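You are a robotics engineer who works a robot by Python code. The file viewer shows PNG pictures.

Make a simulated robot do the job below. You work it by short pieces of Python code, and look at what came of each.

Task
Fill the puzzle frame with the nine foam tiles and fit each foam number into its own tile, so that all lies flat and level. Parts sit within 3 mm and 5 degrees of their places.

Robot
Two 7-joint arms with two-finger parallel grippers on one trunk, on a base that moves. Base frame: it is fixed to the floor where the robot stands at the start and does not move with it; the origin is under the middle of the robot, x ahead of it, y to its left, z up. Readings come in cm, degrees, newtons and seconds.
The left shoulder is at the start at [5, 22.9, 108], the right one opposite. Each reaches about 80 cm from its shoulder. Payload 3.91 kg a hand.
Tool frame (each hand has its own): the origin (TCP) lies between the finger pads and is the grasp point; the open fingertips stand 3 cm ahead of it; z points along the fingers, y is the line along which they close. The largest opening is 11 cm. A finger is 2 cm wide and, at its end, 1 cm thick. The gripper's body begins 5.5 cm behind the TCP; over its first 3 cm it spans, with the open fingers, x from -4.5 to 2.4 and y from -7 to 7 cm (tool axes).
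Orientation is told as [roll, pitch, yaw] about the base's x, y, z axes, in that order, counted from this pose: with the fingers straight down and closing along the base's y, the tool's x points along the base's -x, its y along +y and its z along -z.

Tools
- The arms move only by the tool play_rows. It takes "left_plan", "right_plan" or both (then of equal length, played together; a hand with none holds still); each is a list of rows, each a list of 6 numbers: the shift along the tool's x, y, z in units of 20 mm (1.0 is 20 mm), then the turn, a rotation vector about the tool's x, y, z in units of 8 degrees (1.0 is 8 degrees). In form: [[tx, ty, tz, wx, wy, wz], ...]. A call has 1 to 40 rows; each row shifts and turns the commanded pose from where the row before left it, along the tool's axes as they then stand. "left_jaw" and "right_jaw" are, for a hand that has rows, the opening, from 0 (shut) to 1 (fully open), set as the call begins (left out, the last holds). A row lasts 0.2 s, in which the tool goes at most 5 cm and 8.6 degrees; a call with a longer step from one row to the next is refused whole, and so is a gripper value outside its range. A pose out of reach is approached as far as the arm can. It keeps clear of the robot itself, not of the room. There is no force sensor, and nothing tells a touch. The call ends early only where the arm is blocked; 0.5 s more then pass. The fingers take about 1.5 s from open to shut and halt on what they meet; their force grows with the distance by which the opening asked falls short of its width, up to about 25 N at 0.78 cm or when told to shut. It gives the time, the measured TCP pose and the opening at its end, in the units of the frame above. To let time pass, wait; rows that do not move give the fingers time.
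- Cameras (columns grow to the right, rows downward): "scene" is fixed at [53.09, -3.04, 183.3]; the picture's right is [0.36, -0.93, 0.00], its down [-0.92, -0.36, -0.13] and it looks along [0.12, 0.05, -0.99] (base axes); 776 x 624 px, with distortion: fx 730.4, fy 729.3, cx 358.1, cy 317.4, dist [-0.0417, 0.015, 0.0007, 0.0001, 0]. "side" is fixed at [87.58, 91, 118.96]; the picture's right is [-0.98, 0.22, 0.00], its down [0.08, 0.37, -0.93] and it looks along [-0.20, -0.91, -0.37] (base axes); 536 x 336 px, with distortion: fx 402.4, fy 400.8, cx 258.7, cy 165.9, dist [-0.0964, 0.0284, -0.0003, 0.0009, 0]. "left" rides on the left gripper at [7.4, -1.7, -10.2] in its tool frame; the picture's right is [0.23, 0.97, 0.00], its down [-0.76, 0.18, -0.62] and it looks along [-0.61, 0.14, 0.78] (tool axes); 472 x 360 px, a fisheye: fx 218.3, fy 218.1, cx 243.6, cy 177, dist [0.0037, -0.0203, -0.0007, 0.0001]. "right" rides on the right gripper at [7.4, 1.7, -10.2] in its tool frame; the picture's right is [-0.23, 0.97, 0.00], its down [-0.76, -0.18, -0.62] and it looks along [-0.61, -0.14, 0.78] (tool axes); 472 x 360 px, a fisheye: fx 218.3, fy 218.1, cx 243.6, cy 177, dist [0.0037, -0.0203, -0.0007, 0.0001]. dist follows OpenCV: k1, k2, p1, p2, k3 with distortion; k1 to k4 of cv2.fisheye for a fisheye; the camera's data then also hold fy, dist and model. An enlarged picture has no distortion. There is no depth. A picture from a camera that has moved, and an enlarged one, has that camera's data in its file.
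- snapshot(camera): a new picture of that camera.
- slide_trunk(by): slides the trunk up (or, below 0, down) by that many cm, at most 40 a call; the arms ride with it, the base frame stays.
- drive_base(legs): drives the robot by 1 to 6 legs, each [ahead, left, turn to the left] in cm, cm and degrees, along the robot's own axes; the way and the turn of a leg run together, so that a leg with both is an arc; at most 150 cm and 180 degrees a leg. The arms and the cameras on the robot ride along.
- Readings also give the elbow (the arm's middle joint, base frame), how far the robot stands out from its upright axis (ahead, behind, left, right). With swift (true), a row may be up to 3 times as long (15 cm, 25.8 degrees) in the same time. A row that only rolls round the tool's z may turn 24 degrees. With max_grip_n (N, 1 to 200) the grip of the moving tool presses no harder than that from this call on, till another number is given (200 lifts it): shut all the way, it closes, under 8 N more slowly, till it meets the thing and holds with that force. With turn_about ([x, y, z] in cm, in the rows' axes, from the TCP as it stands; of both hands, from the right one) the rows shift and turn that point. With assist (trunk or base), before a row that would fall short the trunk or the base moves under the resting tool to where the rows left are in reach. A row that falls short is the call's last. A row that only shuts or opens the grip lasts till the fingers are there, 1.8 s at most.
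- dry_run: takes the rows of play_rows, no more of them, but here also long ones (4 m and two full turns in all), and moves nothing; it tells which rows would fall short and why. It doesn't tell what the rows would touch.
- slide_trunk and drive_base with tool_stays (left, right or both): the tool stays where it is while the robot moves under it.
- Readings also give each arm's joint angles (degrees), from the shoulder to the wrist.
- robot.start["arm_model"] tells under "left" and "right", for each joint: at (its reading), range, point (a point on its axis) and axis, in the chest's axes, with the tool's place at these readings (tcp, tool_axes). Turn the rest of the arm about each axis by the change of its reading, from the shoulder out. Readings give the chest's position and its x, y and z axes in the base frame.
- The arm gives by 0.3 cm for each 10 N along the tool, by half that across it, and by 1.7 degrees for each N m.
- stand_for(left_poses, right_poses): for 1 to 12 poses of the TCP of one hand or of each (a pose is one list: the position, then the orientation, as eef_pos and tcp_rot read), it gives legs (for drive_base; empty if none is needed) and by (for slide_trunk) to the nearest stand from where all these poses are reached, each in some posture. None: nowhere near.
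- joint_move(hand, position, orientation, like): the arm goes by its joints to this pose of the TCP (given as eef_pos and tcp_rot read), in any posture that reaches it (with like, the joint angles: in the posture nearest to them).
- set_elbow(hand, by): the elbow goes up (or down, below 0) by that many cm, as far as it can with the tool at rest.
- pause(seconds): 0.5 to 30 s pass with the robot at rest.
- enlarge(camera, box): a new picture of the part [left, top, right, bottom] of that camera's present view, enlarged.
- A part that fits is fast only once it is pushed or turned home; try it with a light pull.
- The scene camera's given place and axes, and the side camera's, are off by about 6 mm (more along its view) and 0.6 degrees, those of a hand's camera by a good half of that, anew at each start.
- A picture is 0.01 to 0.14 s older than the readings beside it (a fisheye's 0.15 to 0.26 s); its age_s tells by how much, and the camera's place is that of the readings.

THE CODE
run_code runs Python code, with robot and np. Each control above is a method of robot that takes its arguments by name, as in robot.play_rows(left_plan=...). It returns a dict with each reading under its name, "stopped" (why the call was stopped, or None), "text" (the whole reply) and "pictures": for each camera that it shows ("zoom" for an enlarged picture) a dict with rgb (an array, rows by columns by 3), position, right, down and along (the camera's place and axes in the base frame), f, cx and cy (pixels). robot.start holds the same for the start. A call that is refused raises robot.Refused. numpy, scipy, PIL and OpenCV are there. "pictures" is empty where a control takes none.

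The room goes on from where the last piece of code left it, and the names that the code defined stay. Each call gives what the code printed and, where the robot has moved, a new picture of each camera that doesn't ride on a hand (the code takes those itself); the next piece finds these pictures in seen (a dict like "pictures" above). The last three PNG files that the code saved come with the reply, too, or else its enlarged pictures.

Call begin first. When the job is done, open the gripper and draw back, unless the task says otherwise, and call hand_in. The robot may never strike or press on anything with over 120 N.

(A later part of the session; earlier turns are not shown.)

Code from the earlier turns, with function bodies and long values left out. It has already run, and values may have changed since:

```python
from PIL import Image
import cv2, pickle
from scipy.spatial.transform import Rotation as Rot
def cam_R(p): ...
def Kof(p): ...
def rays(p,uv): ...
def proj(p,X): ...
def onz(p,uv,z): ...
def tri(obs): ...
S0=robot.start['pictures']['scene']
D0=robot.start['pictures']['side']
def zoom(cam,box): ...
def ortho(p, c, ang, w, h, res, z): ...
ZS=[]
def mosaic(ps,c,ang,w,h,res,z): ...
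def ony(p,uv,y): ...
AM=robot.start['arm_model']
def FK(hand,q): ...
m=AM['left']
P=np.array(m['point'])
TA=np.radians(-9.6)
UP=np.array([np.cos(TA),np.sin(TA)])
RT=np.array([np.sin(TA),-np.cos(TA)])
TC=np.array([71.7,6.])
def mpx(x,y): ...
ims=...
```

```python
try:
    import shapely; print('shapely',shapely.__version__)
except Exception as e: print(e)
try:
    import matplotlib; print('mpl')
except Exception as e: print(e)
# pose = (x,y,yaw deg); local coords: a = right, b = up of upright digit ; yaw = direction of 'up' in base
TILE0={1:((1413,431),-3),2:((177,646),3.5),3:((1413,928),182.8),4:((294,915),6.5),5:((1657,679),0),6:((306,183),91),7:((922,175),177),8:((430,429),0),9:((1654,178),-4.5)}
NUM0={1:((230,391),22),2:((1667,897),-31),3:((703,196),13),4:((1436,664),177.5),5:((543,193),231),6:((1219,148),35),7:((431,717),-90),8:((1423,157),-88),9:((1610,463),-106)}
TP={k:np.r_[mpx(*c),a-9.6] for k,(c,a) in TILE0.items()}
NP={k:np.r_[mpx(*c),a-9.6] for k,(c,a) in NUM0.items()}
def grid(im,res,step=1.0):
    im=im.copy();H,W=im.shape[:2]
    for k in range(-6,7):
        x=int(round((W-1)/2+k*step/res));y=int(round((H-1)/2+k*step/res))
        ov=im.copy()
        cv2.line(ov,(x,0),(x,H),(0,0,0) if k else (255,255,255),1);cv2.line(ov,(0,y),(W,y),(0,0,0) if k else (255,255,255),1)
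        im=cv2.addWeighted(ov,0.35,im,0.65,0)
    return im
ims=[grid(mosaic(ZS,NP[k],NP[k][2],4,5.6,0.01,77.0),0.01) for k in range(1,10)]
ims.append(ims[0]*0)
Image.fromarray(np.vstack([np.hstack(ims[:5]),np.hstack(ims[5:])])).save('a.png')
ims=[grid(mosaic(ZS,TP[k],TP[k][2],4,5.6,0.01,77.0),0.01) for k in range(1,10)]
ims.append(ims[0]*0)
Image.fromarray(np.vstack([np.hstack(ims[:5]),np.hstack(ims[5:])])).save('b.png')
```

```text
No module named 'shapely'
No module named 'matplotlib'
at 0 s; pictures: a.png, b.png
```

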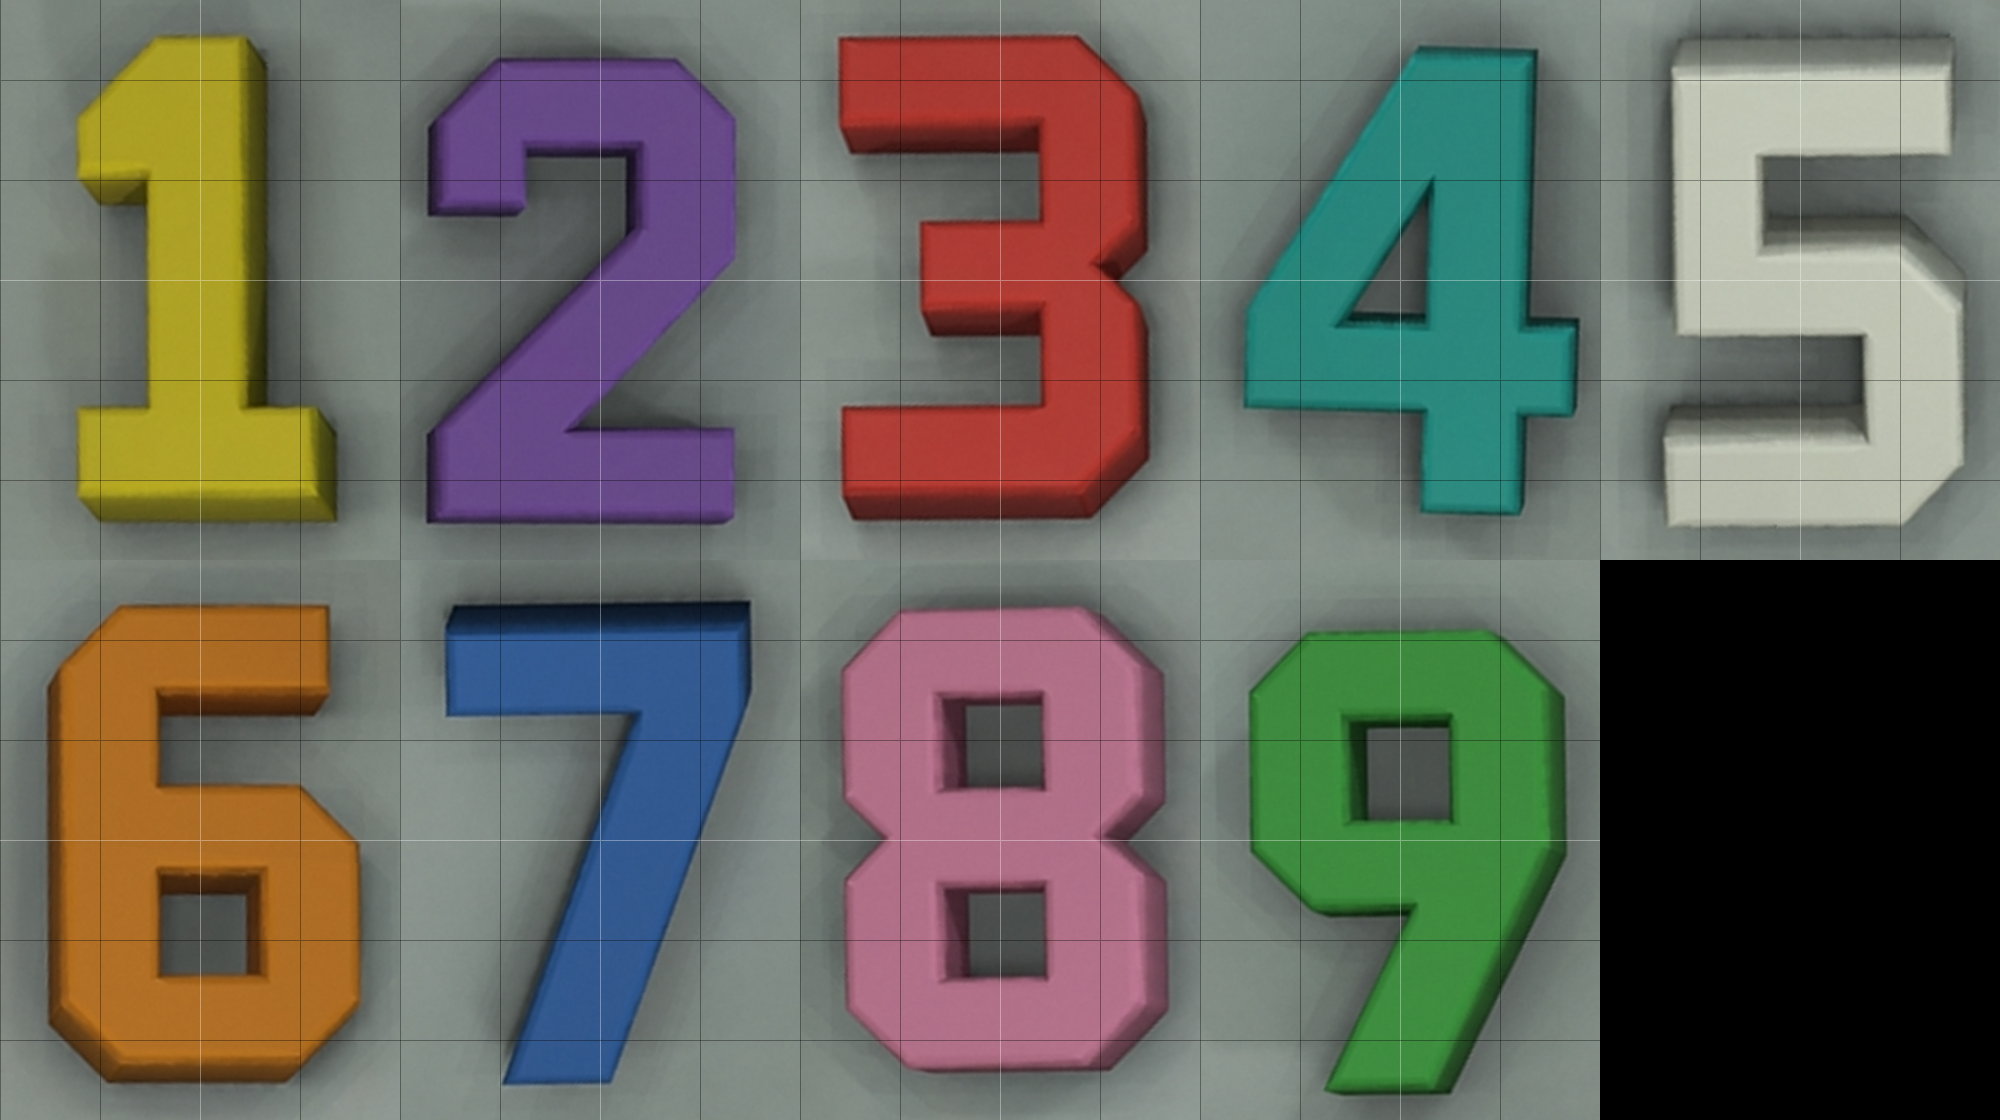

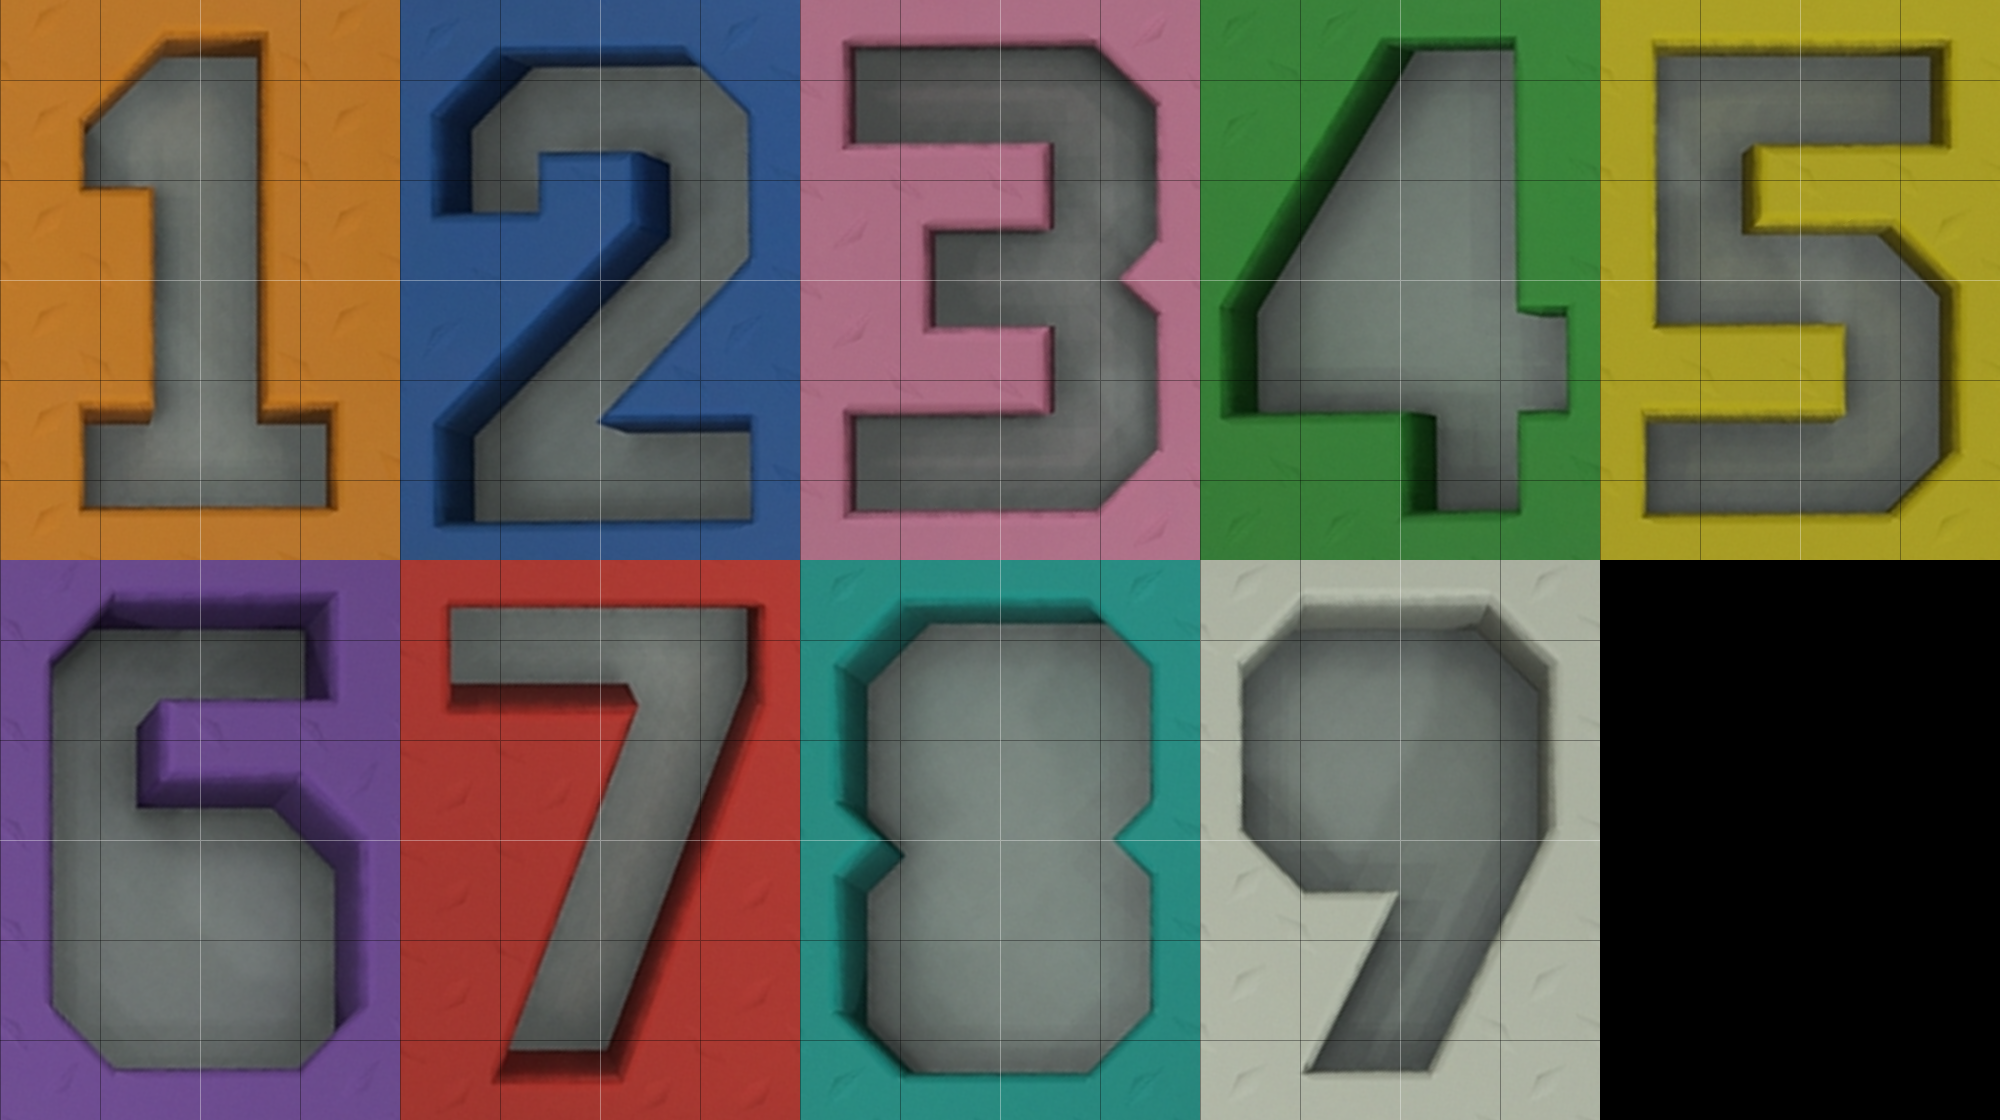

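```python
lib=r'''
import numpy as np, cv2
from scipy.optimize import least_squares
from scipy.ndimage import map_coordinates, gaussian_filter1d
def area(P): return 0.5*np.sum(P[:,0]*np.roll(P[:,1],-1)-P[:,1]*np.roll(P[:,0],-1))
def ccw(P): return P if area(P)>0 else P[::-1].copy()
def offset(P,d):
    e=np.roll(P,-1,0)-P;e/=np.linalg.norm(e,axis=1,keepdims=True);n=np.c_[e[:,1],-e[:,0]]
    n0=np.roll(n,1,0);m=(n+n0)/(1+np.sum(n*n0,1))[:,None]
    return P+d*m
def inside(loops,Q):
    r=np.zeros(len(Q),bool)
    for P in loops:
        A=P[None];B=np.roll(P,-1,0)[None];x=Q[:,0:1];y=Q[:,1:2]
        c=((A[...,1]>y)!=(B[...,1]>y))&(x<(B[...,0]-A[...,0])*(y-A[...,1])/(B[...,1]-A[...,1]+1e-12)+A[...,0])
        r^=(c.sum(1)%2==1)
    return r
def T_of(x,y,yaw,z):
    a=np.radians(yaw);T=np.eye(4);T[:3,0]=[np.sin(a),-np.cos(a),0];T[:3,1]=[np.cos(a),np.sin(a),0];T[:3,3]=[x,y,z];return T
def pose_of(T): return np.array([T[0,3],T[1,3],np.degrees(np.arctan2(T[1,1],T[0,1])),T[2,3]])
def ap(T,X): return X@T[:3,:3].T+T[:3,3]
def edge_samples(loops,ds=0.15,marg=0.1):
    out=[]
    for li,P in enumerate(loops):
        for i in range(len(P)):
            A,B=P[i],P[(i+1)%len(P)];L=np.linalg.norm(B-A)
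            if L<2*marg+0.05: continue
            e=(B-A)/L;k=max(2,int((L-2*marg)/ds)+1)
            for s in np.linspace(marg,L-marg,k): out.append([*(A+e*s),e[1],-e[0],li,i,s/L])
    return np.array(out)
def blocked(loops,T,th,X,cam,fwd=False,N=7):
    """is the segment from base points X to the camera (or onward, fwd) cut by the prism"""
    Ti=np.linalg.inv(T);x=ap(Ti,X);c=ap(Ti,cam[None])[0];d=c-x;d/=d[:,2:3]
    r=np.zeros(len(X),bool)
    for z in np.linspace(-th,0,N):
        dz=z-x[:,2];ok=(dz<-1e-3) if fwd else (dz>1e-3)
        if ok.any(): r|=ok&inside(loops,(x+d*dz[:,None])[:,:2])
    return r
def feat(p):
    if '_F' not in p:
        im=cv2.GaussianBlur(p['rgb'].astype(np.float32),(0,0),0.8)
        s=im.sum(2,keepdims=True)+25
        p['_F']=np.concatenate([im/s*3,0.25*np.log(s)],2)
    return p['_F']
'''
open('lib.py','w').write(lib);exec(lib)
DPX={1:[(155,37),(247,37),(247,407),(318,407),(318,493),(78,493),(78,407),(149,407),(149,178),(78,178),(78,117)],
2:[(500,58),(677,58),(736,118),(736,260),(568,429),(736,429),(736,516),(438,516),(438,427),(638,230),(638,146),(527,146),(527,207),(438,207),(438,118)],
3:[(839,37),(1079,37),(1139,97),(1139,223),(1098,265),(1139,306),(1139,432),(1079,492),(839,492),(839,407),(1041,407),(1041,308),(920,308),(920,222),(1041,222),(1041,123),(839,123)],
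4:[(1414,55),(1526,55),(1526,324),(1574,324),(1574,412),(1526,412),(1526,513),(1426,513),(1426,412),(1246,412),(1246,320)],
5:[(1674,67),(1951,67),(1951,155),(1763,155),(1763,253),(1901,253),(1961,312),(1961,465),(1901,525),(1663,525),(1663,436),(1865,436),(1865,335),(1674,335)],
6:[(120,605),(330,605),(330,692),(160,692),(160,786),(300,786),(360,845),(360,1000),(300,1060),(120,1060),(61,1000),(61,665)],
7:[(446,625),(744,625),(744,715),(611,1084),(501,1084),(637,714),(446,714)],
8:[(902,608),(1082,608),(1142,668),(1142,796),(1101,837),(1142,878),(1142,1006),(1082,1066),(902,1066),(842,1006),(842,878),(883,837),(842,796),(842,668)],
9:[(1310,631),(1489,631),(1549,690),(1549,847),(1435,1088),(1322,1088),(1412,908),(1310,908),(1250,849),(1250,690)]}
DIG={}
for k,v in DPX.items():
    P=np.array(v,float)*[0.01,-0.01];P-=(P.max(0)+P.min(0))/2;DIG[k]=ccw(P)
# sides: top,right,bottom,left : (kind +1 tab / -1 notch, offset along a (top,bottom) or b (left,right))
SIDES={1:[(-1,.8),(-1,0),(1,-1.6),(1,-.8)],2:[(-1,-1.6),(-1,-.8),(-1,-1.6),(1,0)],3:[(-1,.8),(-1,1.6),(-1,-1.6),(1,-.8)],
4:[(-1,-1.6),(-1,1.6),(-1,-1.6),(1,0)],5:[(1,-1.6),(1,.8),(-1,-.8),(1,1.6)],6:[(1,-1.6),(-1,-1.6),(-1,0),(-1,.8)],
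7:[(1,-1.6),(1,0),(1,.8),(-1,.8)],8:[(1,-.8),(-1,.8),(1,0),(-1,0)],9:[(1,0),(-1,-.8),(-1,-.8),(1,.8)]}
G=dict(h=3.95,tn=0.52,th=0.87,td=0.9,nn=0.62,nh=0.98,nd=0.9,cl=0.055,fi=12.05,fo=14.0,t=1.0)
def side_pts(out,along,h,items,G,sgn=1):
    pts=[]
    for kind,o in sorted(items,key=lambda t:t[1]):
        n,w,d=(G['tn'],G['th'],G['td']*sgn) if kind>0 else (G['nn'],G['nh'],-G['nd']*sgn)
        pts+=[out*h+along*(o-n),out*(h+d)+along*(o-w),out*(h+d)+along*(o+w),out*h+along*(o+n)]
    return pts
DIRS=[(np.array([0,1.]),np.array([-1.,0]),-1),(np.array([-1.,0]),np.array([0,-1.]),-1),(np.array([0,-1.]),np.array([1.,0]),1),(np.array([1.,0]),np.array([0,1.]),1)] # top,left,bottom,right
HOFF={k:np.zeros(2) for k in range(1,10)}
def tile_loops(k,G=G):
    pts=[]
    for (out,al,s),si in zip(DIRS,(0,3,2,1)):
        kind,o=SIDES[k][si];pts+=[out*G['h']-al*G['h']]+side_pts(out,al,G['h'],[(kind,o*s)],G)
    return [np.array(pts),(offset(DIG[k],G['cl'])+HOFF[k])[::-1].copy()]
CELL={k:np.array([((k-1)%3-1)*8.,(1-(k-1)//3)*8.]) for k in range(1,10)}
def frame_loops(G=G):
    pts=[]
    for (out,al,s),si,ks in zip(DIRS,(0,3,2,1),((1,2,3),(1,4,7),(7,8,9),(3,6,9))):
        it=[(-SIDES[k][si][0],(SIDES[k][si][1]+CELL[k][0 if si in(0,2) else 1])*s) for k in ks]
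        pts+=[out*G['fi']-al*G['fi']]+side_pts(out,al,G['fi'],it,G,-1)
    f=G['fo']
    return [np.array([[f,f],[-f,f],[-f,-f],[f,-f]]),np.array(pts)[::-1].copy()]
def measure(p,loops,T,th,rng=0.25,ds=0.15,occ=(),mask=None,keep=None,minc=0.08,toponly=False):
    S=edge_samples(loops,ds)
    if keep is not None: S=S[keep(S)]
    c=ap(np.linalg.inv(T),p['position'][None])[0]
    facing=np.sum((c[:2]-S[:,:2])*S[:,2:4],1)>0
    if toponly: S=S[~facing];facing=facing[~facing]
    Xl=np.c_[S[:,:2],-th*facing];Nl=np.c_[S[:,2:4],np.zeros(len(S))]
    ok=np.ones(len(S),bool)
    for e in (0.02,0.13):
        Xo=ap(T,Xl+Nl*e)
        ok&=~blocked(loops,T,th,Xo,p['position'])&~blocked(loops,T,th,Xo,p['position'],True)
    for (l2,T2,t2) in occ:
        for e in (-0.15,0,0.15): ok&=~blocked(l2,T2,t2,ap(T,Xl+Nl*e),p['position'])
    X=ap(T,Xl);q=proj(p,X);El=np.c_[-Nl[:,1],Nl[:,0],Nl[:,2]]
    tq=proj(p,ap(T,Xl+El*0.01))-q;tq/=np.linalg.norm(tq,axis=1,keepdims=True);nq=np.c_[tq[:,1],-tq[:,0]]
    dn=np.sum((proj(p,ap(T,Xl+Nl*0.01))-q)*nq,1)/0.01;nq*=np.sign(dn)[:,None];sc=np.abs(dn)
    H,W=p['rgb'].shape[:2];R=rng*sc+3
    ok&=(q[:,0]>R)&(q[:,0]<W-1-R)&(q[:,1]>R)&(q[:,1]<H-1-R)&((X-p['position'])@p['along']>1)
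    if mask is not None: ok&=mask(p,X,q)
    S,Xl,q,nq,sc,facing,tq=S[ok],Xl[ok],q[ok],nq[ok],sc[ok],facing[ok],tq[ok]
    if len(S)==0: return None
    F=feat(p);Rp=np.median(sc)*rng+2;s=np.arange(-Rp,Rp+0.01,0.5)
    prof=0;w=max(0.7,np.median(sc)*0.035)
    for o in (-w,0,w):
        pts=q[:,None]+nq[:,None]*s[None,:,None]+tq[:,None]*o
        prof=prof+cv2.remap(F,pts[...,0].astype(np.float32),pts[...,1].astype(np.float32),cv2.INTER_LINEAR)/3
    g=np.linalg.norm(gaussian_filter1d(prof,2.0,axis=1,order=1),axis=2)
    gw=g*np.exp(-0.5*(s/(Rp*0.9))**2);i=np.clip(gw.argmax(1),1,len(s)-2);r=np.arange(len(S))
    a,b,c_=g[r,i-1],g[r,i],g[r,i+1];off=s[i]+0.5*np.clip(0.5*(a-c_)/np.minimum(a-2*b+c_,-1e-9),-1,1)
    ok=(b*8>minc)&(i>2)&(i<len(s)-3)
    return dict(p=p,S=S[ok],bot=facing[ok],uv=(q+nq*off[:,None])[ok],n=nq[ok],sc=sc[ok],g=b[ok]*8)
def resid(m,T,th,p=None,loops=None,grow=0.):
    S=m['S'];xy=S[:,:2]
    if loops is not None:
        xy=np.zeros((len(S),2))
        for li,P in enumerate(loops):
            k=S[:,4]==li;i=S[k,5].astype(int);xy[k]=P[i]+(P[(i+1)%len(P)]-P[i])*S[k,6:7]
    X=ap(T,np.c_[xy+S[:,2:4]*grow,-th*m['bot']])
    return np.sum((proj(p or m['p'],X)-m['uv'])*m['n'],1)/m['sc']
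def fit2d(ps,loops,pose,z,th,rngs=(0.4,0.2,0.1),freez=False,**kw):
    x=np.r_[pose[:3],0.,z]
    for rng in rngs:
        ms=[measure(p,loops,T_of(*x[:3],x[4]),th,rng,**kw) for p in ps];ms=[m for m in ms if m and len(m['S'])]
        f=lambda x:np.concatenate([resid(m,T_of(*x[:3],x[4]),th,grow=x[3]) for m in ms]+[[x[3]*1.0,(x[4]-z)*(0.01 if freez else 100)]])
        o=least_squares(f,x,loss='soft_l1' if rng>0.25 else 'cauchy',f_scale=0.02);x=o.x
    r=o.fun
    return x,dict(n=len(r),mad=round(float(np.median(abs(r))),4),inl=round(float(np.mean(abs(r)<0.04)),2)),ms
for k in range(1,10):
    x,inf,ms=fit2d(ZS,tile_loops(k),TP[k],77.0,1.0);TP[k]=x[:3];print('tile',k,x.round(3),inf)
for k in range(1,10):
    x,inf,ms=fit2d(ZS,[DIG[k]],NP[k],77.0,1.0);NP[k]=x[:3];print('num',k,x.round(3),inf)
x,inf,ms=fit2d(ZS,frame_loops(),np.r_[mpx(919,689),-9.6],77.6,1.0);FP=x[:3];print(x,inf)
```

```text
tile 1 [ 7.3700e+01 -1.4155e+01 -1.2672e+01 -6.0000e-03  7.7000e+01] {'n': 408, 'mad': 0.0139, 'inl': 0.78}
tile 2 [ 7.3331e+01  3.6138e+01 -5.6420e+00 -2.3000e-02  7.7000e+01] {'n': 448, 'mad': 0.0124, 'inl': 0.98}
tile 3 [ 5.40020e+01 -1.08040e+01  1.73369e+02  9.00000e-03  7.70000e+01] {'n': 508, 'mad': 0.0056, 'inl': 1.0}
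tile 4 [ 6.2027e+01  3.3328e+01 -2.5440e+00 -2.4000e-02  7.7000e+01] {'n': 340, 'mad': 0.0106, 'inl': 0.95}
tile 5 [ 6.2216e+01 -2.2133e+01 -9.6270e+00 -1.0000e-02  7.7000e+01] {'n': 524, 'mad': 0.0049, 'inl': 0.95}
tile 6 [ 9.0876e+01  2.7935e+01  8.1379e+01 -2.3000e-02  7.7000e+01] {'n': 384, 'mad': 0.0038, 'inl': 0.97}
tile 7 [ 8.70370e+01  3.55600e+00  1.67417e+02 -2.30000e-02  7.70000e+01] {'n': 420, 'mad': 0.006, 'inl': 0.99}
tile 8 [ 8.0284e+01  2.4676e+01 -9.6150e+00 -2.3000e-02  7.7000e+01] {'n': 334, 'mad': 0.0042, 'inl': 1.0}
tile 9 [ 8.2032e+01 -2.5350e+01 -1.4171e+01 -3.6000e-02  7.7000e+01] {'n': 312, 'mad': 0.0048, 'inl': 0.89}
num 1 [ 8.3229e+01  3.2344e+01  1.2276e+01 -2.7000e-02  7.7000e+01] {'n': 107, 'mad': 0.0054, 'inl': 0.98}
num 2 [ 5.3579e+01 -2.0914e+01 -4.0831e+01 -5.0000e-03  7.7000e+01] {'n': 125, 'mad': 0.0081, 'inl': 0.97}
num 3 [ 8.7792e+01  1.2425e+01  3.8520e+00 -2.3000e-02  7.7000e+01] {'n': 122, 'mad': 0.0055, 'inl': 1.0}
num 4 [ 6.43100e+01 -1.34250e+01  1.66678e+02  7.00000e-03  7.70000e+01] {'n': 88, 'mad': 0.0092, 'inl': 0.89}
num 5 [ 8.88750e+01  1.87820e+01  2.21915e+02 -2.50000e-02  7.70000e+01] {'n': 196, 'mad': 0.0064, 'inl': 0.93}
num 6 [ 8.6200e+01 -8.4530e+00  2.5533e+01 -2.0000e-02  7.7000e+01] {'n': 138, 'mad': 0.0069, 'inl': 1.0}
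num 7 [ 6.8971e+01  2.6663e+01 -9.9681e+01 -1.4000e-02  7.7000e+01] {'n': 98, 'mad': 0.0096, 'inl': 0.98}
num 8 [ 8.4440e+01 -1.6413e+01 -9.6888e+01 -2.2000e-02  7.7000e+01] {'n': 102, 'mad': 0.0119, 'inl': 1.0}
num 9 [ 7.11360e+01 -2.15390e+01 -1.15331e+02 -2.60000e-02  7.70000e+01] {'n': 105, 'mad': 0.0086, 'inl': 1.0}
[ 6.66691877e+01  7.03486518e+00 -9.62634686e+00 -1.23271845e-02
  7.77370052e+01] {'n': 1881, 'mad': 0.0145, 'inl': 0.99}
at 0 s; pictures: none, as the robot has not moved
```

```python
np.set_printoptions(suppress=True,precision=3,linewidth=160)
R0=np.diag([-1.,1,-1])
ST={}
def upd(r):
    for k,v in r.items():
        if k not in('pictures','text'): ST[k]=v
    if r.get('stopped'): print('STOPPED:',r['stopped'])
    return r
upd(robot.start)
def Rm(rpy): return Rot.from_euler('xyz',rpy,degrees=True).as_matrix()@R0
def Ttcp(hand,r=None):
    r=r or ST;T=np.eye(4);T[:3,:3]=Rm(r[hand+'_tcp_rot']);T[:3,3]=r[hand+'_eef_pos'];return T
r=upd(robot.drive_base(legs=[[0,0,-9.6],[0,17.9,0],[20,0,0]]))
print(r['text'])
```

```text
time_s: 4.4
left_eef_pos: [76.01, 22.62, 103.86]
left_tcp_rot: [0.0, 0.0, -9.3]
left_width: 11.02
left_joint angles: [97.7, 30.3, -74.2, 80.3, -86.5, 110.5, -128.5]
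left_elbow: [60.68, 46.25, 112.38]
right_eef_pos: [57.02, -8.46, 110.44]
right_tcp_rot: [0.0, 0.0, -9.4]
right_width: 11.0
right_joint angles: [107.7, 42.7, -70.4, 107.0, -66.3, 115.2, -108.0]
right_elbow: [43.29, -31.59, 116.1]
trunk travel left (down, up): [-30.0, 20.3]
robot x, y, heading: [22.58, 15.24, -9.2]
stands out: [56.2, 29.5, 43.9, 49.3]
chest position: [22.63, 15.0, 107.87]
chest axes: [[0.9867, -0.1624, -0.0002], [0.1624, 0.9867, 0.0], [0.0002, 0.0, 1.0]]
at 4 s; pictures: scene, side
```

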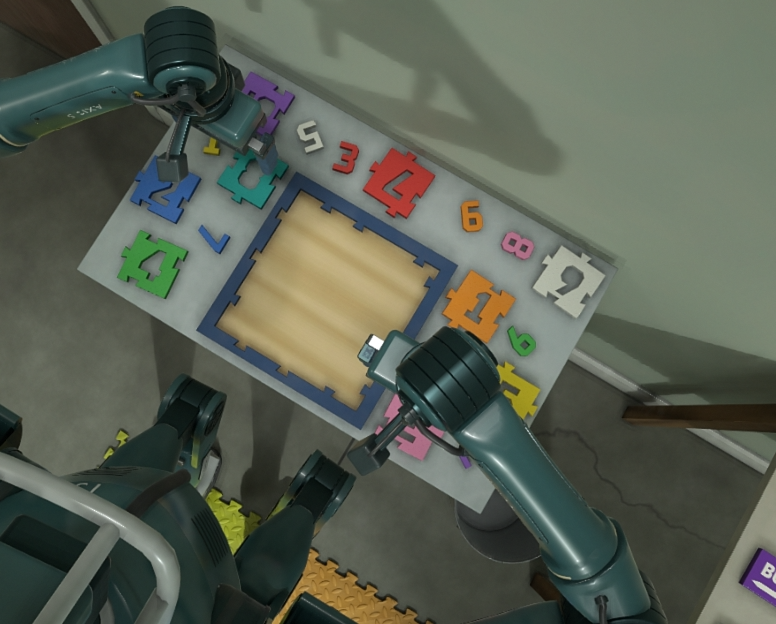

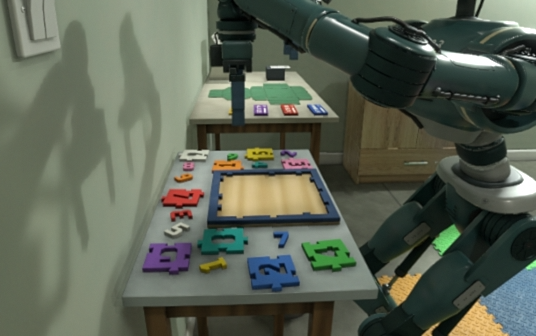

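```python
def tab(X): X=np.atleast_2d(X);return np.c_[(X[:,:2]-TC)@RT,(X[:,:2]-TC)@UP,X[:,2:]]
def untab(u,v): return TC+RT*u+UP*v
def wrap(a): return (a+180)%360-180
def Tpose(x,y,z,yaw,roll=0,pitch=0):
    T=np.eye(4);T[:3,:3]=Rm([roll,pitch,yaw]);T[:3,3]=[x,y,z];return T
def rows_between(Ts):
    rows=[]
    for A,B in zip(Ts[:-1],Ts[1:]):
        d=A[:3,:3].T@(B[:3,3]-A[:3,3]);w=Rot.from_matrix(A[:3,:3].T@B[:3,:3]).as_rotvec()
        rows.append([float(v) for v in np.r_[d/2,np.degrees(w)/8]])
    return rows
def interp(A,B,turn=None,step=3.0,astep=7.5):
    """turn: signed turn about base z in degrees (chooses the way round)"""
    if turn is None: turn=0.
    Rz=lambda a:Rot.from_euler('z',a,degrees=True).as_matrix()
    w=Rot.from_matrix((Rz(turn)@A[:3,:3]).T@B[:3,:3]).as_rotvec()
    n=int(max(1,np.ceil(np.linalg.norm(B[:3,3]-A[:3,3])/step),np.ceil((abs(turn)+np.degrees(np.linalg.norm(w)))/astep)))
    out=[]
    for s in np.linspace(0,1,n+1):
        T=np.eye(4);T[:3,3]=A[:3,3]*(1-s)+B[:3,3]*s;T[:3,:3]=Rz(turn*s)@A[:3,:3]@Rot.from_rotvec(w*s).as_matrix();out.append(T)
    return out
def play(hand,rows,jaw=None,**kw):
    r=None
    for i in range(0,len(rows),40):
        a={hand+'_plan':rows[i:i+40]}
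        if jaw is not None: a[hand+'_jaw']=float(jaw)
        r=upd(robot.play_rows(**a,**kw))
        if r['stopped']: break
    return r
def goto(hand,B,turn=None,jaw=None,step=3.0,dry=False,v=True,**kw):
    rows=rows_between(interp(Ttcp(hand),B,turn,step))
    if dry: return robot.dry_run(**{hand+'_plan':rows[:40]})['text']
    r=play(hand,rows,jaw,**kw)
    if v: print(hand,ST[hand+'_eef_pos'],ST[hand+'_tcp_rot'],'w',ST[hand+'_width'],'err',(np.array(ST[hand+'_eef_pos'])-B[:3,3]).round(2),'q',ST[hand+'_joint angles'])
    return r
z=zoom('scene',[560,320,689,424]);Image.fromarray(z['rgb']).save('a.png')
print(tab(onz(S0,[(590,372),(620,391),(150,118)],0)))
print(goto('right',Tpose(*untab(3,-2),92,-9.6),dry=True))
print(goto('left',Tpose(*untab(-22,-2),95,-9.6),dry=True))
r=robot.snapshot(camera='right');print(r['text'],{a:b for a,b in r['pictures']['right'].items() if a!='rgb'})
Image.fromarray(r['pictures']['right']['rgb']).resize((944,720),Image.BICUBIC).save('b.png')
r=robot.enlarge(camera='right',box=[150,60,330,200]);print(r['text'],{a:b for a,b in r['pictures']['zoom'].items() if a!='rgb'})
Image.fromarray(r['pictures']['zoom']['rgb']).save('c.png')
```

```text
[[ 57.287  21.133   0.   ]
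 [ 66.102  20.833   0.   ]
 [-74.296  20.474   0.   ]]
every row is in reach
every row is in reach
taken {'position': array([ 50.07,  -5.45, 120.56]), 'right': array([0.384, 0.923, 0.001]), 'down': array([ 0.722, -0.301,  0.623]), 'along': array([ 0.575, -0.238, -0.782]), 'f': 218.3, 'cx': 243.6, 'cy': 177.0, 'fy': 218.1, 'dist': array([ 0.004, -0.02 , -0.001,  0.   ]), 'model': 'fisheye', 'age_s': 0.202}
2.20 times; it has an f, cx and cy of its own {'position': array([ 50.07,  -5.45, 120.56]), 'right': array([0.384, 0.923, 0.001]), 'down': array([ 0.722, -0.301,  0.623]), 'along': array([ 0.575, -0.238, -0.782]), 'f': 480.6, 'cx': 246.7, 'cy': 363.2, 'age_s': 0.202}
at 4 s; pictures: scene, side, a.png, b.png, c.png
```

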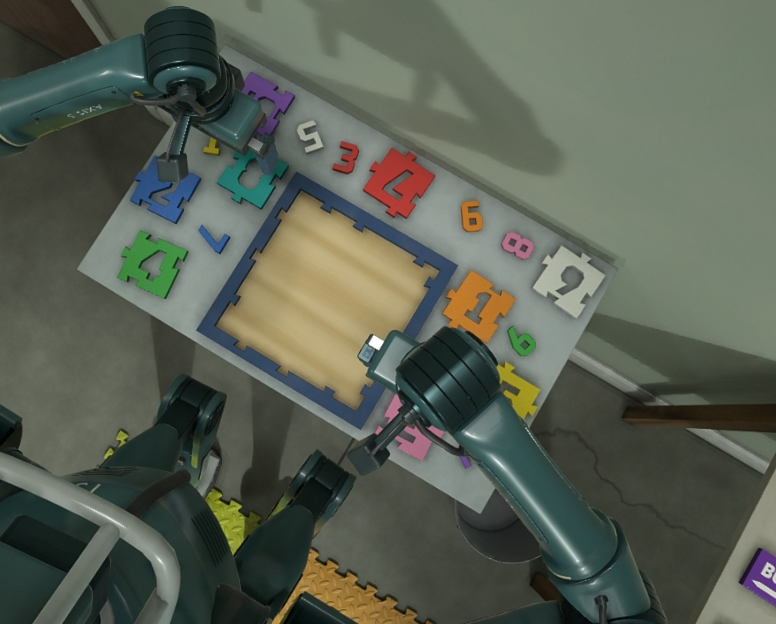

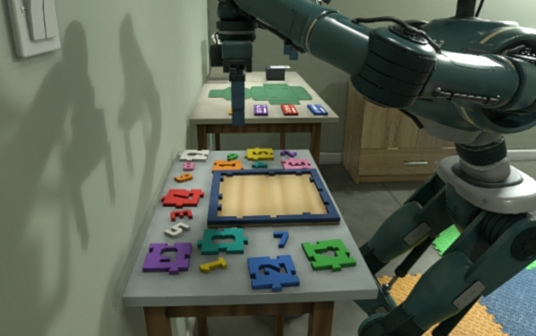

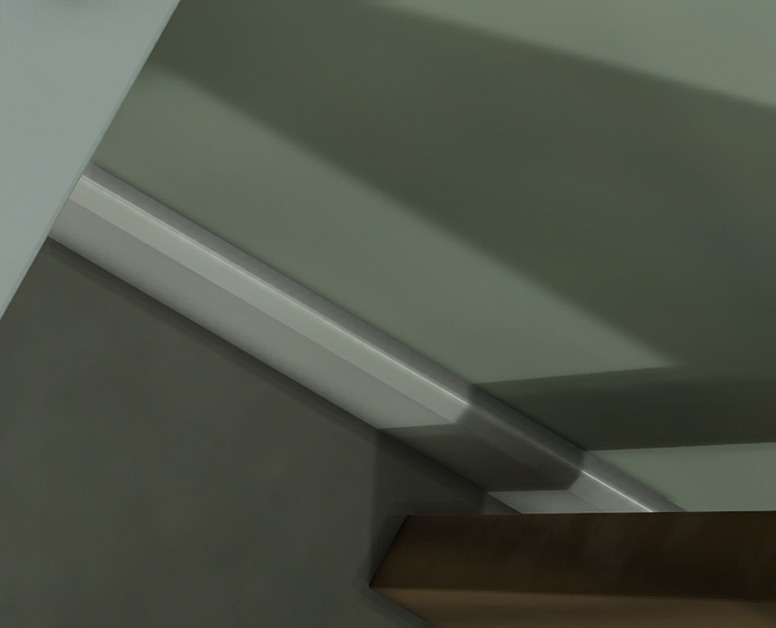

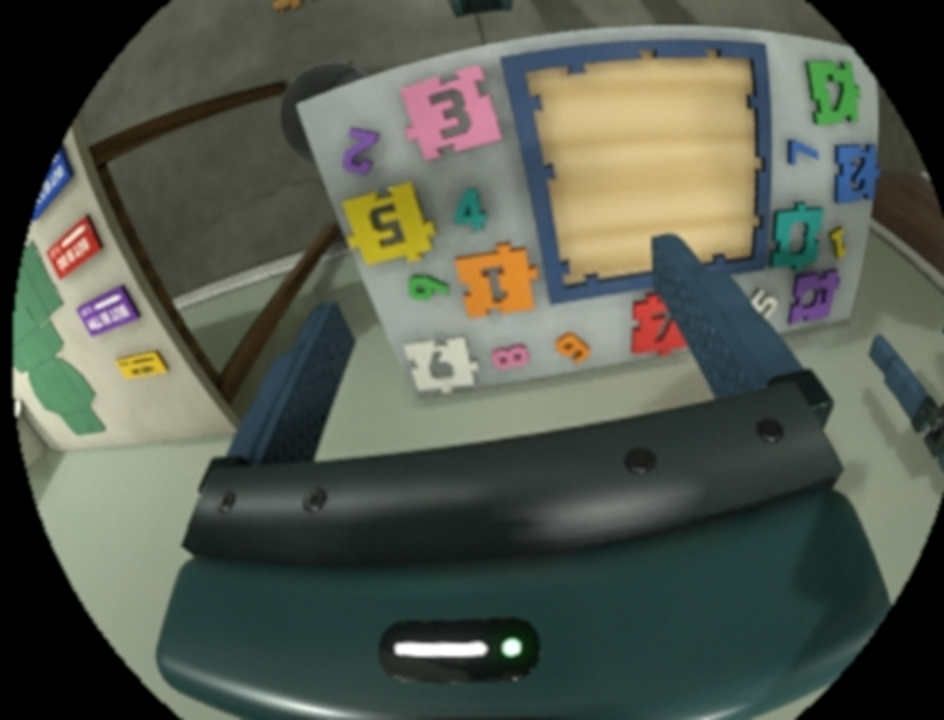

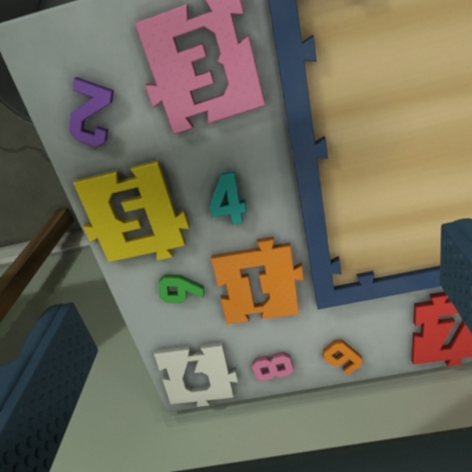

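```python
VIEWS=[]
BOX4={'right':[[110,20,240,150],[240,20,370,150],[110,110,240,240],[240,110,370,240]],'left':[[120,20,250,150],[250,20,380,150],[120,110,250,240],[250,110,380,240]]}
def view(hand,boxes=None,store=False):
    ps=[zoom(hand,b) for b in (boxes or BOX4[hand])]
    V=dict(hand=hand,ps=ps,T=Ttcp(hand),w=ST[hand+'_width'],q=ST[hand+'_joint angles'])
    if store: VIEWS.append(V)
    return V
goto('left',Tpose(*untab(-28,-3),98,-9.6))
for (u,v,z,yaw,turn) in [(10,-2,92,-9.6,0),(20,2,85,-9.6,0),(6,4,85,20,0),(6,-6,85,-9.6,0),(8,-4,88,-80,-70),(8,-8,85,-130,-50),(6,-10,88,-190,-60),(14,-2,86,-50,140)]:
    B=Tpose(*untab(u,v),z,yaw)
    d=goto('right',B,turn,dry=True)
    if 'every row' not in d: print(u,v,yaw,d);continue
    goto('right',B,turn)
    view('right',store=True)
V=VIEWS[3];Image.fromarray(np.vstack([np.hstack([p['rgb'][:440,:440] for p in V['ps'][:2]]),np.hstack([p['rgb'][:440,:440] for p in V['ps'][2:]])])).save('a.png')
print([(p['rgb'].shape,p['f']) for p in V['ps']])
```

```text
left [73.52, 33.92, 97.92] [0.0, 0.0, -9.3] w 11.02 err [ 0.11 -0.19 -0.08] q [99.2, 53.2, -86.1, 97.7, -83.0, 100.3, -134.7]
right [68.03, -3.61, 91.78] [0.0, 0.0, -9.4] w 11.0 err [-0.03 -0.08 -0.22] q [96.3, 30.5, -93.6, 94.2, -84.6, 89.2, -116.4]
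right [70.33, -13.83, 85.02] [0.2, 0.1, -9.8] w 11.0 err [-0.01  0.22  0.02] q [88.7, 39.9, -96.6, 86.9, -90.4, 82.4, -132.5]
right [74.69, -0.81, 85.03] [-0.3, 0.0, 20.1] w 11.0 err [ 0.05 -0.23  0.03] q [88.5, 17.7, -95.1, 72.9, -90.0, 84.4, -154.2]
right [64.78, 1.29, 84.98] [0.0, 0.2, -9.8] w 11.0 err [-0.    0.21 -0.02] q [88.7, 26.3, -95.5, 100.1, -92.1, 84.4, -105.6]
right [66.29, -1.22, 88.06] [-0.1, 0.1, -79.8] w 11.0 err [-0.13  0.    0.06] q [91.6, 29.1, -93.7, 98.0, -88.9, 86.9, -40.7]
right [62.71, -0.61, 84.89] [0.0, 0.1, -130.1] w 11.0 err [ 0.23 -0.06 -0.11] q [89.5, 31.4, -96.5, 106.9, -92.6, 83.6, 16.5]
right [60.64, 1.67, 88.07] [0.1, 0.4, 170.2] w 11.0 err [-0.2  -0.08  0.07] q [92.7, 29.2, -94.2, 110.8, -89.2, 86.6, 82.0]
right [67.42, -7.5, 86.03] [-0.2, 0.0, -50.1] w 11.0 err [ 0.03 -0.03  0.03] q [88.7, 36.5, -94.2, 96.3, -91.5, 85.4, -79.3]
[((472, 472, 3), 491.6), ((472, 472, 3), 506.1), ((472, 472, 3), 659.3), ((472, 472, 3), 674.9)]
at 24 s; pictures: scene, side, a.png
```

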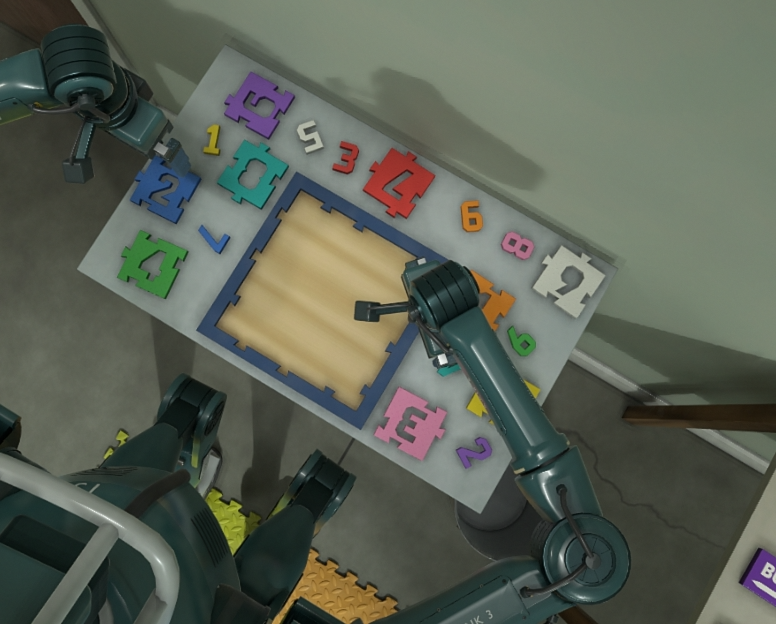

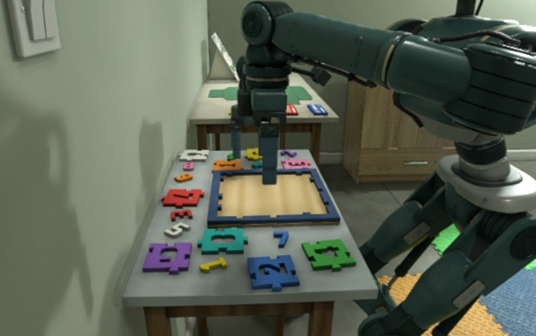

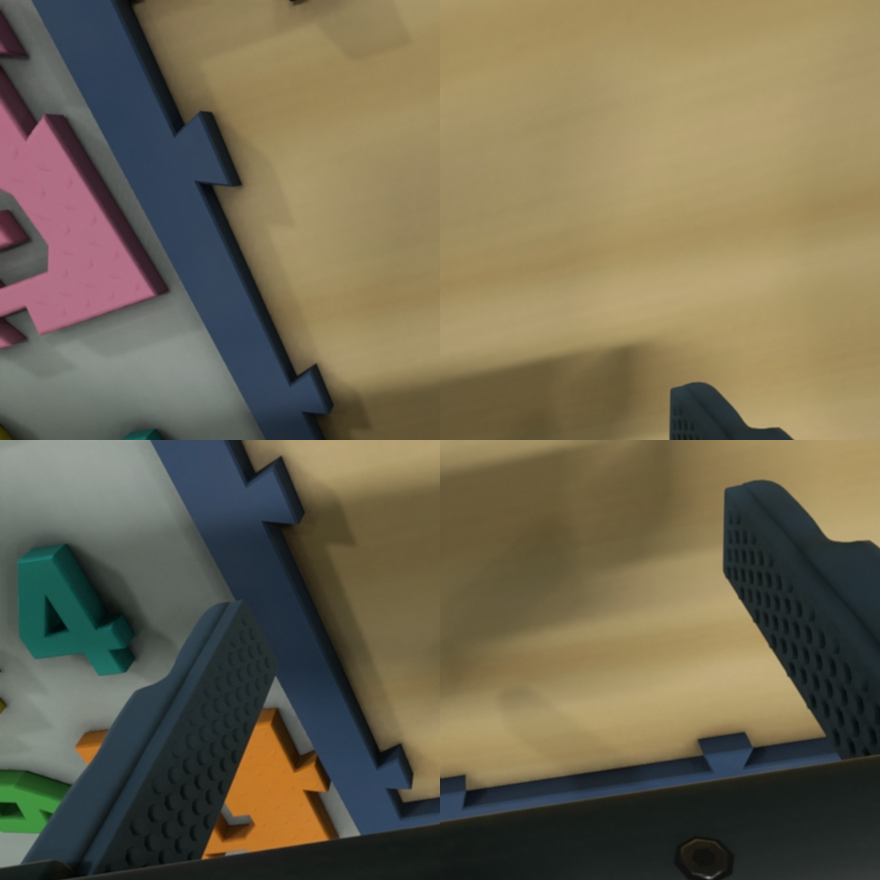

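```python
goto('right',Tpose(*untab(30,-6),96,-9.6))
for (u,v,z,yaw,turn) in [(-12,-2,92,-9.6,0),(-22,2,85,-9.6,0),(-8,6,85,-30,0),(-20,-6,86,-9.6,0),(-10,-4,88,60,70),(-14,-6,85,120,60),(-8,-10,88,170,50),(-16,2,86,30,-140)]:
    B=Tpose(*untab(u,v),z,yaw)
    d=goto('left',B,turn,dry=True)
    if 'every row' not in d: print(u,v,yaw,d);continue
    goto('left',B,turn)
    view('left',store=True)
c=proj(D0,ST['left_eef_pos'])[0]
z=zoom('side',[c[0]-45,c[1]-28,c[0]+45,c[1]+28]);Image.fromarray(z['rgb']).save('a.png')
```

```text
right [60.73, -22.56, 96.1] [0.3, -0.2, -9.3] w 11.0 err [-0.05  0.02  0.1 ] q [97.4, 63.5, -86.9, 105.8, -83.9, 98.2, -137.2]
left [71.75, 18.32, 92.18] [0.2, 0.0, -9.2] w 11.02 err [0.02 0.15 0.18] q [92.3, 30.8, -87.9, 94.0, -87.9, 93.2, -116.6]
left [77.15, 27.49, 84.71] [-0.4, -0.1, -9.9] w 11.02 err [-0.19  0.13 -0.29] q [84.8, 40.8, -90.6, 87.3, -93.5, 85.4, -133.9]
left [79.33, 12.75, 85.24] [0.4, 0.0, -29.8] w 11.02 err [ 0.38 -0.14  0.24] q [87.8, 14.3, -92.8, 64.6, -90.8, 86.3, -150.2]
left [69.0, 26.76, 86.3] [-0.1, -0.3, -9.8] w 11.02 err [-0.12  0.04  0.3 ] q [88.5, 47.6, -92.7, 108.5, -92.4, 86.5, -119.5]
left [69.58, 16.53, 87.46] [0.5, 0.1, 60.4] w 11.02 err [ 0.16  0.   -0.54] q [90.2, 29.1, -91.6, 97.2, -89.7, 88.6, -42.0]
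left [68.04, 20.73, 84.99] [0.2, 0.2, 119.7] w 11.02 err [-0.08 -0.07 -0.01] q [86.3, 37.5, -92.2, 105.4, -93.9, 86.1, 17.2]
left [63.2, 15.62, 88.27] [-0.4, 0.3, 169.9] w 11.02 err [0.03 0.06 0.27] q [90.0, 29.3, -90.8, 110.2, -90.6, 89.5, 80.3]
left [76.42, 21.38, 85.68] [-0.1, 0.5, 30.0] w 11.02 err [ 0.08 -0.06 -0.32] q [87.1, 32.1, -91.5, 84.6, -91.7, 86.7, -88.1]
at 42 s; pictures: scene, side, a.png
```

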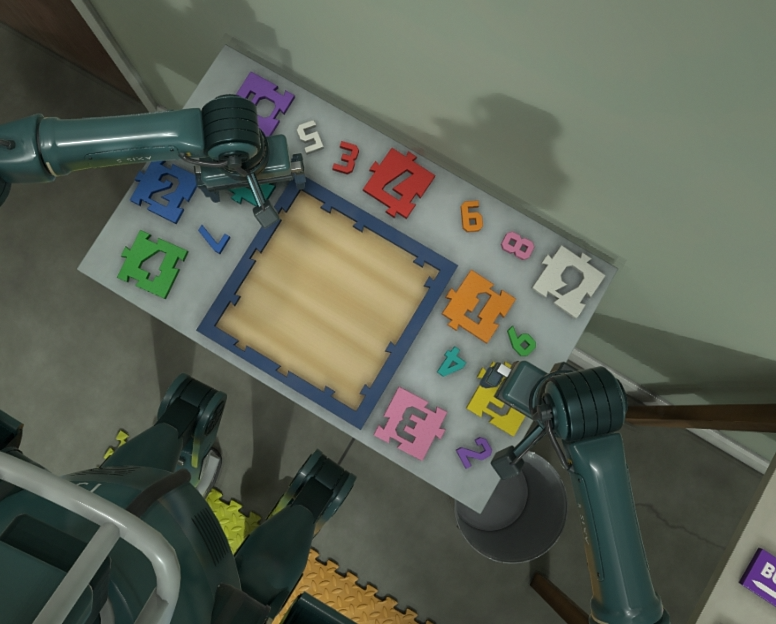

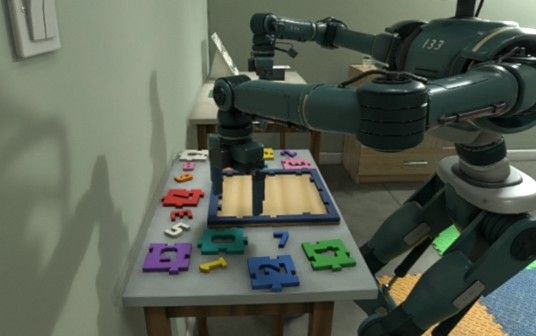

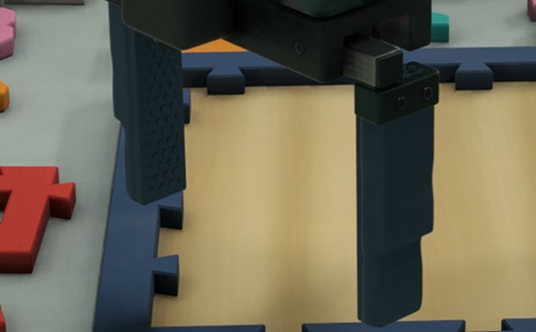

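```python
def Tcam(p): T=np.eye(4);T[:3,:3]=cam_R(p);T[:3,3]=p['position'];return T
def orthon(T):
    T=T.copy();U,_,Vt=np.linalg.svd(T[:3,:3]);T[:3,:3]=U@Vt;return T
def withT(p,T):
    if 'rgb' in p: feat(p)
    q=dict(p);q['position']=T[:3,3].copy();q['right'],q['down'],q['along']=T[:3,0].copy(),T[:3,1].copy(),T[:3,2].copy();return q
def dT(x):
    T=np.eye(4);T[:3,:3]=Rot.from_rotvec(np.radians(x[3:6])).as_matrix();T[:3,3]=x[:3];return T
MOUNT0={}
for h in('left','right'):
    Ms=[np.linalg.inv(V['T'])@Tcam(V['ps'][0]) for V in VIEWS if V['hand']==h];MOUNT0[h]=orthon(np.mean(Ms,0));print(MOUNT0[h],np.std(Ms,0).max())
MOUNT={h:MOUNT0[h].copy() for h in MOUNT0}
def hand_mask(hand,w,Mt=None):
    Mi=(MOUNT[hand] if Mt is None else Mt)
    def mask(p,X,q):
        Xc=(X-p['position'])@cam_R(p);Xt=ap(Mi,Xc);c=Mi[:3,3];d=Xt-c
        ok=np.ones(len(X),bool)
        def hit(lo,hi):
            t1=(np.array(lo)-c)/d;t2=(np.array(hi)-c)/d
            tn=np.minimum(t1,t2).max(1);tf=np.maximum(t1,t2).min(1);return (tn<tf)&(tn<1.02)&(tf>0)
        for s in(1,-1):
            for (x,y0,y1,z0,z1) in[(1.35,w/2-0.3,w/2+1.35,-1,3.25),(1.45,w/2-0.3,w/2+2.2,-6,0.6)]:
                ok&=~hit([-x,min(s*y0,s*y1),z0],[x,max(s*y0,s*y1),z1])
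        ok&=~hit([-4.5,-7.5,-12],[2.65,7.5,-5.2])
        return ok
    return mask
def ortho_view(V,c,ang,w,h,res,z,Tc=None):
    ps=V['ps'] if Tc is None else [withT(p,Tc) for p in V['ps']]
    im=mosaic(ps,c,ang,w,h,res,z);H,W=im.shape[:2]
    a=np.radians(ang); up=np.array([np.cos(a),np.sin(a)]); rt=np.array([np.sin(a),-np.cos(a)])
    uu,vv=np.meshgrid((np.arange(W)-(W-1)/2)*res,-(np.arange(H)-(H-1)/2)*res)
    X=np.concatenate([np.array(c[:2])+uu[...,None]*rt+vv[...,None]*up,np.full((H,W,1),z)],2).reshape(-1,3)
    m=hand_mask(V['hand'],V['w'])(ps[0],X,None).reshape(H,W)&(im.sum(2)>0)
    return im,m
REF=mosaic(ZS,TC,-9.6,80,52,0.08,77.3)
def chroma(im): im=im.astype(np.float32);return im/(im.sum(2,keepdims=True)+25)
tiles=[]
for V in VIEWS:
    im,m=ortho_view(V,TC,-9.6,76,48,0.08,77.3)
    m[:45]=0;m[-45:]=0;m[:,:45]=0;m[:,-45:]=0
    s=cv2.matchTemplate(chroma(REF),chroma(im),cv2.TM_SQDIFF,mask=np.repeat(m[...,None],3,2).astype(np.float32))
    iy,ix=np.unravel_index(s.argmin(),s.shape);V['shift']=RT*(ix-25)*0.08-UP*(iy-25)*0.08
    print(V['hand'],V['shift'])
    o=im.copy();o[~m]//=3;tiles.append(cv2.resize(o,None,fx=.5,fy=.5,interpolation=cv2.INTER_AREA))
Image.fromarray(np.vstack([np.hstack(tiles[i:i+4]) for i in range(0,16,4)])).save('a.png')
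```

```text
[[  0.228  -0.761  -0.607   7.321]
 [  0.974   0.178   0.142  -1.672]
 [  0.     -0.623   0.782 -10.164]
 [  0.      0.      0.      1.   ]] 0.1494007359386697
[[ -0.227  -0.762  -0.607   7.416]
 [  0.974  -0.177  -0.141   1.776]
 [  0.     -0.623   0.782 -10.128]
 [  0.      0.      0.      1.   ]] 0.08174709240133046
right [ 0.525 -0.251]
right [ 0.618 -0.186]
right [ 0.485 -0.488]
right [ 0.985 -0.41 ]
right [ 0.381 -0.146]
right [0.342 0.104]
right [0.461 0.328]
right [ 0.131 -0.184]
left [0.514 0.643]
left [0.277 0.197]
left [0.186 0.618]
left [0.421 0.091]
left [0.277 0.197]
left [ 0.091 -0.421]
left [ 0.881 -0.068]
left [-0.368  0.224]
at 42 s; pictures: a.png
```

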